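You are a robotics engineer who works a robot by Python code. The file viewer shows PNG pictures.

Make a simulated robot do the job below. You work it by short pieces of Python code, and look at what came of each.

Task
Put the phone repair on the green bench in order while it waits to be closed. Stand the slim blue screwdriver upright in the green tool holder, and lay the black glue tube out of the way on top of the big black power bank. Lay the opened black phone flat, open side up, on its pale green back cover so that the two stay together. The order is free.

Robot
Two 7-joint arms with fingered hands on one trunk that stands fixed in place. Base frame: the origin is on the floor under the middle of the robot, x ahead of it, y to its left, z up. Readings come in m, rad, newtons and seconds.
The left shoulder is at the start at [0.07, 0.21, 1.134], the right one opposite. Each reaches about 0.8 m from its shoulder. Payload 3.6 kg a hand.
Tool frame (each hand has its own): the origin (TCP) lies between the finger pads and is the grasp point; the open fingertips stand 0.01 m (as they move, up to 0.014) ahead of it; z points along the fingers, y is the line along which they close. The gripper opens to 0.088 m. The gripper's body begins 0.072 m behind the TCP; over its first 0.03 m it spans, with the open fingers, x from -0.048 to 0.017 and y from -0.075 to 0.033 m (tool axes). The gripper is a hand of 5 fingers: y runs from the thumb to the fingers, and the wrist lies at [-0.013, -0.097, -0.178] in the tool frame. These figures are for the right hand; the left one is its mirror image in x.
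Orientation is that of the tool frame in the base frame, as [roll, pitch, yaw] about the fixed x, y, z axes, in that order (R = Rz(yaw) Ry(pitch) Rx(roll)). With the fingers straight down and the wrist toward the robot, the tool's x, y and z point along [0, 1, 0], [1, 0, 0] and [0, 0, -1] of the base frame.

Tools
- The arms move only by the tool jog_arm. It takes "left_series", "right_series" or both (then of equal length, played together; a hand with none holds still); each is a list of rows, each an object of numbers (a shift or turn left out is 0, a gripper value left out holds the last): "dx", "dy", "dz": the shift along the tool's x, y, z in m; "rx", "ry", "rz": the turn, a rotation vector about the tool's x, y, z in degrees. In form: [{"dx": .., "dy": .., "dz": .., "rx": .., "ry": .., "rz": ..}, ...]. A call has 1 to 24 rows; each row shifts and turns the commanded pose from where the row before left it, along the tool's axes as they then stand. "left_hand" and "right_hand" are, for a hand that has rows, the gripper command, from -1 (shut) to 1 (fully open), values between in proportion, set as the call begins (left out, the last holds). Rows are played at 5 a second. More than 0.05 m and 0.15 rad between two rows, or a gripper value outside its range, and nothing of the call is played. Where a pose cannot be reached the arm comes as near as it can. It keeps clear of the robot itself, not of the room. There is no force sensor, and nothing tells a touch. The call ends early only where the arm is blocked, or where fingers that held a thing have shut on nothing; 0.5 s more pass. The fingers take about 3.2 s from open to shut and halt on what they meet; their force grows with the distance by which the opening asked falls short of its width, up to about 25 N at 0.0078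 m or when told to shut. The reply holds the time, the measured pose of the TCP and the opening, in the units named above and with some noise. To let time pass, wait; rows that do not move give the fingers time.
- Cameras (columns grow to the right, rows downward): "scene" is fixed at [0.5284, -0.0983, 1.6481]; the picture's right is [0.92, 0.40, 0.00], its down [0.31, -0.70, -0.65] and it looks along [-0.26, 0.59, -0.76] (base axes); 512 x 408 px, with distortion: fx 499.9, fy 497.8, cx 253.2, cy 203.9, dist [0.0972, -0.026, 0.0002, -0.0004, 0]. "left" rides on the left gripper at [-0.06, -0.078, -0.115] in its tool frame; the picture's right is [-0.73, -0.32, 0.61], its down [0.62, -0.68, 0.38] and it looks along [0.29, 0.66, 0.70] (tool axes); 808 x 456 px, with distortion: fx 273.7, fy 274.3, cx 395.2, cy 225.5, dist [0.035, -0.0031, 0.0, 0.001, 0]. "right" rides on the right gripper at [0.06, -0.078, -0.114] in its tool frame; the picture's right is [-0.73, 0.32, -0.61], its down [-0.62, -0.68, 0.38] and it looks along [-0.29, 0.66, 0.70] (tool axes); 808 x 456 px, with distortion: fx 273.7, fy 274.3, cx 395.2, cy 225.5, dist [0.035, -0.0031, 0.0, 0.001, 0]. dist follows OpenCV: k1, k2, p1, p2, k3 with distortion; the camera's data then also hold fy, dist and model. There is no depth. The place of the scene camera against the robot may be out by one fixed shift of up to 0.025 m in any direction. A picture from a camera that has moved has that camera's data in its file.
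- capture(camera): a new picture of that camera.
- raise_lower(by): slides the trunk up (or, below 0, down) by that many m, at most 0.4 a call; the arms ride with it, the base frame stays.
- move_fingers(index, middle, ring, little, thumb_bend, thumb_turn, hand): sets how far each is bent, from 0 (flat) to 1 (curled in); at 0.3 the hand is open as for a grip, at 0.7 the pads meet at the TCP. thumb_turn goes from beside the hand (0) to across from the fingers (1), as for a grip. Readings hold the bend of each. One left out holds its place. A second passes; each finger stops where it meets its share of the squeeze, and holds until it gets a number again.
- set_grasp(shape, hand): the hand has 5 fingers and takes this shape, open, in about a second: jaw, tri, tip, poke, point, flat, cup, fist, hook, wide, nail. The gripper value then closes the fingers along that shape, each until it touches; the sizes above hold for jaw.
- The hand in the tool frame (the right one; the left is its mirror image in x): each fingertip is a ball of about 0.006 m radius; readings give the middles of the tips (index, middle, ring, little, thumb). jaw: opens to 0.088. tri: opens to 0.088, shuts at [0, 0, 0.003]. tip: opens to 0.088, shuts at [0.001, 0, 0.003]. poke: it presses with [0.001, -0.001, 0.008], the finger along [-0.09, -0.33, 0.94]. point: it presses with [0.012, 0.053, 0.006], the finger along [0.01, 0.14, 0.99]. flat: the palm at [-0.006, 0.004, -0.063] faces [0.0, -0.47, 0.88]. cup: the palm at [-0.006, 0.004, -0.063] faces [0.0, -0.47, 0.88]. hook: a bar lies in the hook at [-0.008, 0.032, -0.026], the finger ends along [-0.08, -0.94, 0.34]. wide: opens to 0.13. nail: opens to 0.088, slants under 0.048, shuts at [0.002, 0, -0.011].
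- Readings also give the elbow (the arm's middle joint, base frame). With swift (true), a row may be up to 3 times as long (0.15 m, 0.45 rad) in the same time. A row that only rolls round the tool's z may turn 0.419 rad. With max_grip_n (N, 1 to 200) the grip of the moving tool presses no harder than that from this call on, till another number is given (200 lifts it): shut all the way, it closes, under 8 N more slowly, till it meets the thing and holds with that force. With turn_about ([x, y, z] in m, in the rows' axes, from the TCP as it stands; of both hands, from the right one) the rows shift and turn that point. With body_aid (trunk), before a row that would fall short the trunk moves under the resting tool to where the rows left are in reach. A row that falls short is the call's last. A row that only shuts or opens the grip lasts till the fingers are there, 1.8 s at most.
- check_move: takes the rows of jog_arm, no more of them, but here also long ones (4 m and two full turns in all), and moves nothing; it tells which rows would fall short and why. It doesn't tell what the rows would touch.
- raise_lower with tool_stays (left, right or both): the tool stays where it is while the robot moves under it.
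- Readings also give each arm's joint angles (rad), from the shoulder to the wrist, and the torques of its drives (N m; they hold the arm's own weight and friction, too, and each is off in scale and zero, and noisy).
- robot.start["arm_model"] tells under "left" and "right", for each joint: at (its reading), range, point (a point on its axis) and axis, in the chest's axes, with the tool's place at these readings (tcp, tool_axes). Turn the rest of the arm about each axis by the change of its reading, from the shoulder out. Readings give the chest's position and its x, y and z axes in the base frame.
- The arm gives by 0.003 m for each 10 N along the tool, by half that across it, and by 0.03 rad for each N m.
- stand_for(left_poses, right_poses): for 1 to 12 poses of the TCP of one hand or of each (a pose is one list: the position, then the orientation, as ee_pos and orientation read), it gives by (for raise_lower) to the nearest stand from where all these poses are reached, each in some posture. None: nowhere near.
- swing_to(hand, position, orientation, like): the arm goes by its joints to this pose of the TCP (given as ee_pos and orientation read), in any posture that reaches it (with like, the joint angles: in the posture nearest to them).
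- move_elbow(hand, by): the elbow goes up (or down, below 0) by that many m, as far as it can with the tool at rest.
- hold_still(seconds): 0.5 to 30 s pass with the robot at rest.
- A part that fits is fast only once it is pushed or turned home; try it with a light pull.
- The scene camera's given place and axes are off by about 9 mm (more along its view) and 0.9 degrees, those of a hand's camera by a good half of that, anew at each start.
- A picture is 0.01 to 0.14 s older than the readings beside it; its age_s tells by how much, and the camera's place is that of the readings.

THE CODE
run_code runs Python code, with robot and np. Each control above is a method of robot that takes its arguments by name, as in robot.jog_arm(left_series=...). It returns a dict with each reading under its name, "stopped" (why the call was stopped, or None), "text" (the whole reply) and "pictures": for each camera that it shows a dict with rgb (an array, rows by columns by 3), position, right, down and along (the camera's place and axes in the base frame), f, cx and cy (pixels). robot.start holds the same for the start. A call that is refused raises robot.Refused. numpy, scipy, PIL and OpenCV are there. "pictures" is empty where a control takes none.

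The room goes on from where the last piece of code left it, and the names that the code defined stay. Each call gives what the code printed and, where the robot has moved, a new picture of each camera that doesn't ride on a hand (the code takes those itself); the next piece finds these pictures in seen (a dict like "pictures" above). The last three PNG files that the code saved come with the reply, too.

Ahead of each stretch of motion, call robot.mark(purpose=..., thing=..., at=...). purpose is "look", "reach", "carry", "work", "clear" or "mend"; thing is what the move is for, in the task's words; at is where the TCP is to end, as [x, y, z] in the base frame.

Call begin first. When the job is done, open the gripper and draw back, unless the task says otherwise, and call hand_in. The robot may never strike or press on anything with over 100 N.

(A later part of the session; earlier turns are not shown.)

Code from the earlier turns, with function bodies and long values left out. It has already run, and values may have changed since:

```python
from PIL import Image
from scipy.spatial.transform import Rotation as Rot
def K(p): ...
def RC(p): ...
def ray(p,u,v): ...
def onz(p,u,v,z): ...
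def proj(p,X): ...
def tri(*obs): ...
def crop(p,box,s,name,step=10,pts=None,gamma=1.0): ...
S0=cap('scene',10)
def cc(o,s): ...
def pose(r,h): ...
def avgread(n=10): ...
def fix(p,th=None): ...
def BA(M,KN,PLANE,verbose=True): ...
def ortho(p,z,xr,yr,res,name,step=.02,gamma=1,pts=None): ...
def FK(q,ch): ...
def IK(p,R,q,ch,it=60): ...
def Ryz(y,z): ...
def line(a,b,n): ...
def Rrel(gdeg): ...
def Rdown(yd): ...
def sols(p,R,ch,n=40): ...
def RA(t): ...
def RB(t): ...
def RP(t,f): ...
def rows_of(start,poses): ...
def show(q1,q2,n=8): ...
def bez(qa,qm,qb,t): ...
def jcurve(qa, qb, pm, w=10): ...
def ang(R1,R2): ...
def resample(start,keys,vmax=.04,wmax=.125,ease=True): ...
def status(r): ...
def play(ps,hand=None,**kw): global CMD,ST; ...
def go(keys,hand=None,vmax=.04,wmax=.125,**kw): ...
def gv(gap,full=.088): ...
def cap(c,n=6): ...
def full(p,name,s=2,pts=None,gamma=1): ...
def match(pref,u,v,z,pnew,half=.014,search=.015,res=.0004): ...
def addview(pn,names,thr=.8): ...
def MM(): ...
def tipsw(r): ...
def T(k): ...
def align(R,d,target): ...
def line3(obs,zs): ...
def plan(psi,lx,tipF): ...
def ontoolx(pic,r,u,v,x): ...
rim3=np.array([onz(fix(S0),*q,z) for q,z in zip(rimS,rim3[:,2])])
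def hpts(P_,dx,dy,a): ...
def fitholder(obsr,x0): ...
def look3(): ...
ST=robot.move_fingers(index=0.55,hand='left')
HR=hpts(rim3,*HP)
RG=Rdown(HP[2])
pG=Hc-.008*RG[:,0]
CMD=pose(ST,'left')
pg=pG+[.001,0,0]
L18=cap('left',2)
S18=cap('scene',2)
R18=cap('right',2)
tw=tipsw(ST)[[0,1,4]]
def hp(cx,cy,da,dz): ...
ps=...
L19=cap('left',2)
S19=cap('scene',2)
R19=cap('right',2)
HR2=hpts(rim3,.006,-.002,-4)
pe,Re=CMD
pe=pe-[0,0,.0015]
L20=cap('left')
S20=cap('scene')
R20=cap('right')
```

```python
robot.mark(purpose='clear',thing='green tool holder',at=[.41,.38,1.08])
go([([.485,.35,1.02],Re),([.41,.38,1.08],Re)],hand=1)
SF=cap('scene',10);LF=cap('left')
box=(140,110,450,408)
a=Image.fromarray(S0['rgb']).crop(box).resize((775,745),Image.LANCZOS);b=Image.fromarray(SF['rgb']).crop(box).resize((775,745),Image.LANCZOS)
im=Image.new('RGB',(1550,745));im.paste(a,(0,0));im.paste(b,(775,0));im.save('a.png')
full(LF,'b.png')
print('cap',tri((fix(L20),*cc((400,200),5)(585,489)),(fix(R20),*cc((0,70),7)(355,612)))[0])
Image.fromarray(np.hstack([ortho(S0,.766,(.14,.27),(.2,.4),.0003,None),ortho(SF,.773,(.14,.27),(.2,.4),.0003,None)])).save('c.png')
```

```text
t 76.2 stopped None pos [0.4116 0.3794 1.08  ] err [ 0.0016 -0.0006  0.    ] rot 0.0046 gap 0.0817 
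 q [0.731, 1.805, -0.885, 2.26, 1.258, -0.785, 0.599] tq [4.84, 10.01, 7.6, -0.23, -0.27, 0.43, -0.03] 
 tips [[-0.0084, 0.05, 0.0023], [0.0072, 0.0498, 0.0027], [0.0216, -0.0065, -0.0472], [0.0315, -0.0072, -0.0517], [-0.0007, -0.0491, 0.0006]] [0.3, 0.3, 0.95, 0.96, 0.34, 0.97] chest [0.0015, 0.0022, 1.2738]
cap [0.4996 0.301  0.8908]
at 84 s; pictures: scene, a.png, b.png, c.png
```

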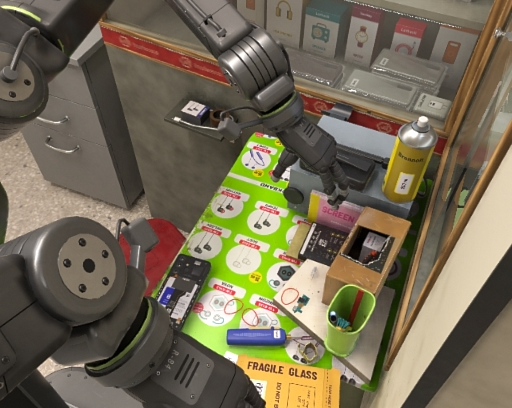

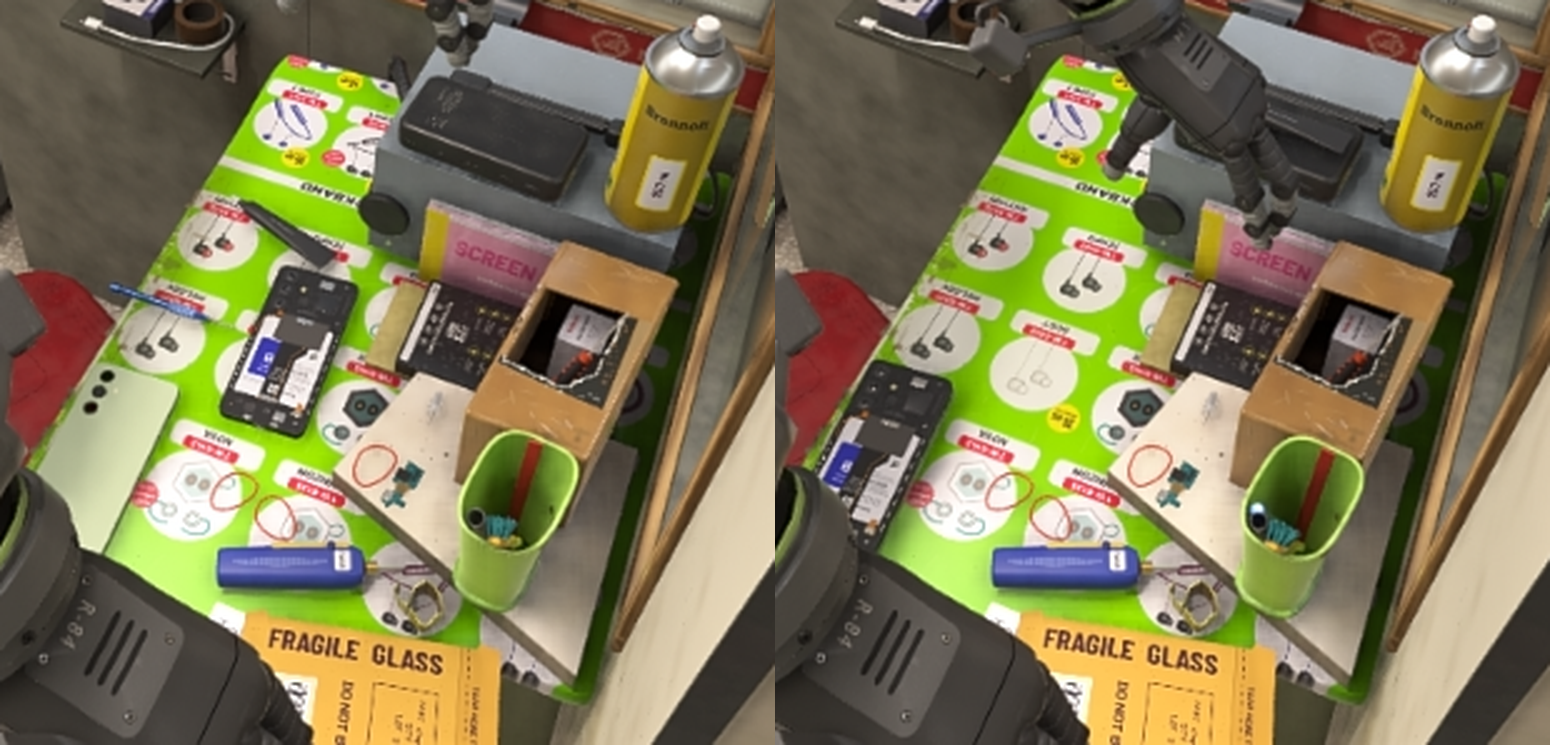

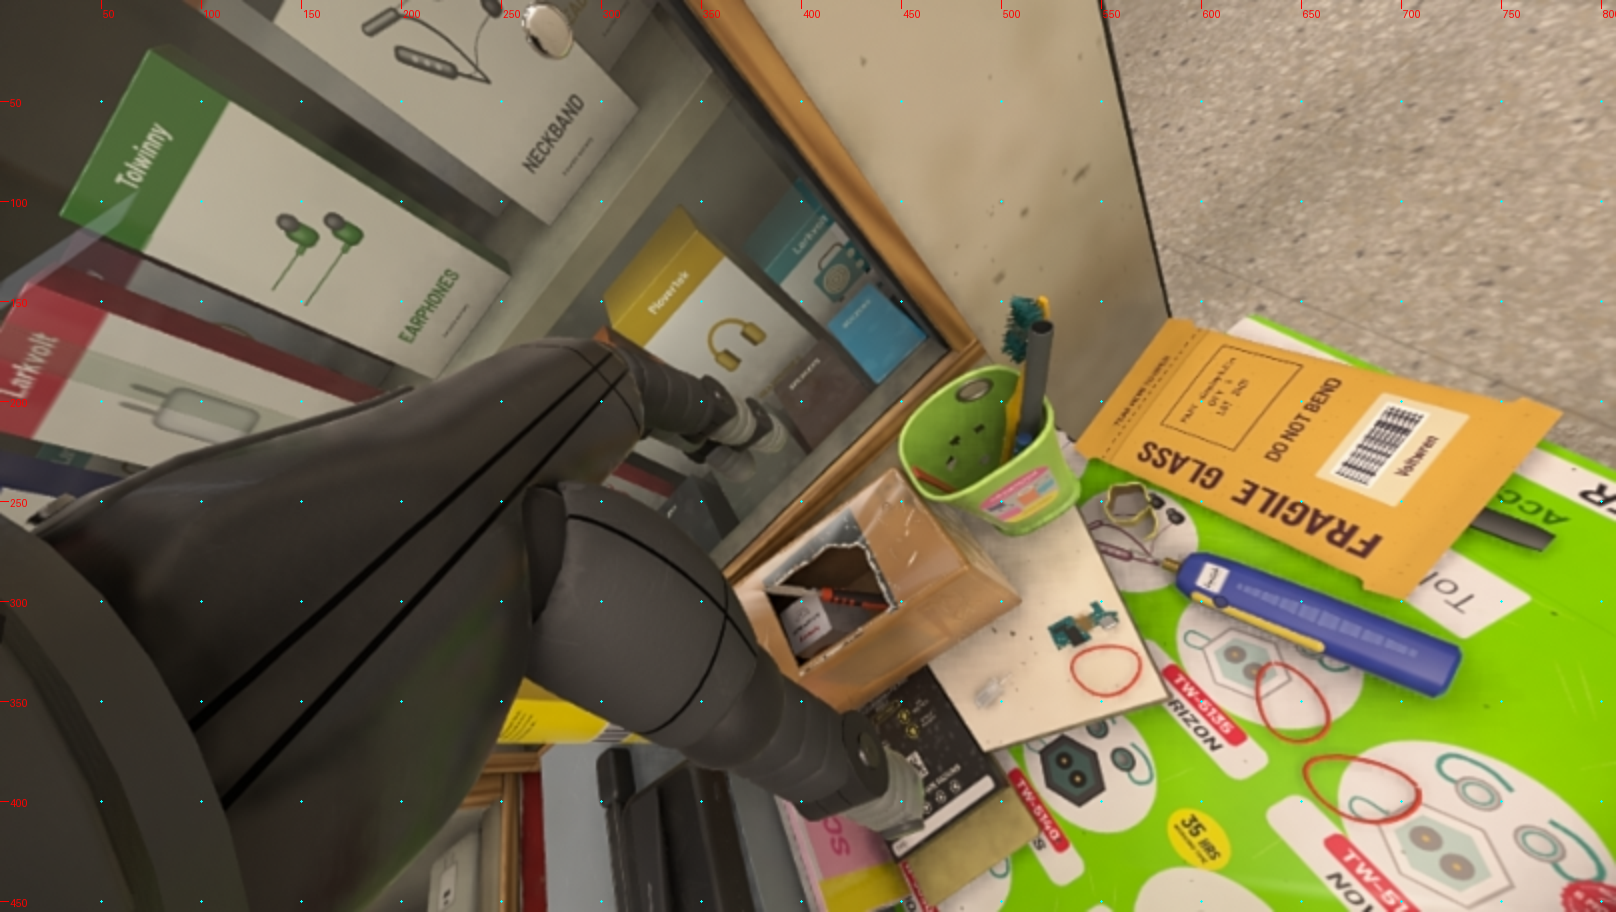

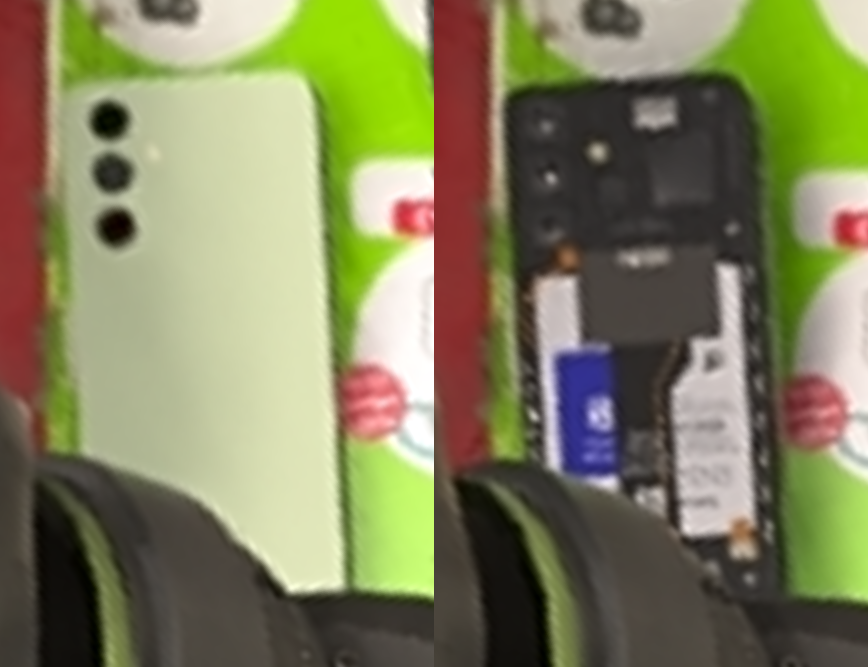

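Request:
hand_in()

```text
Handed in.
```

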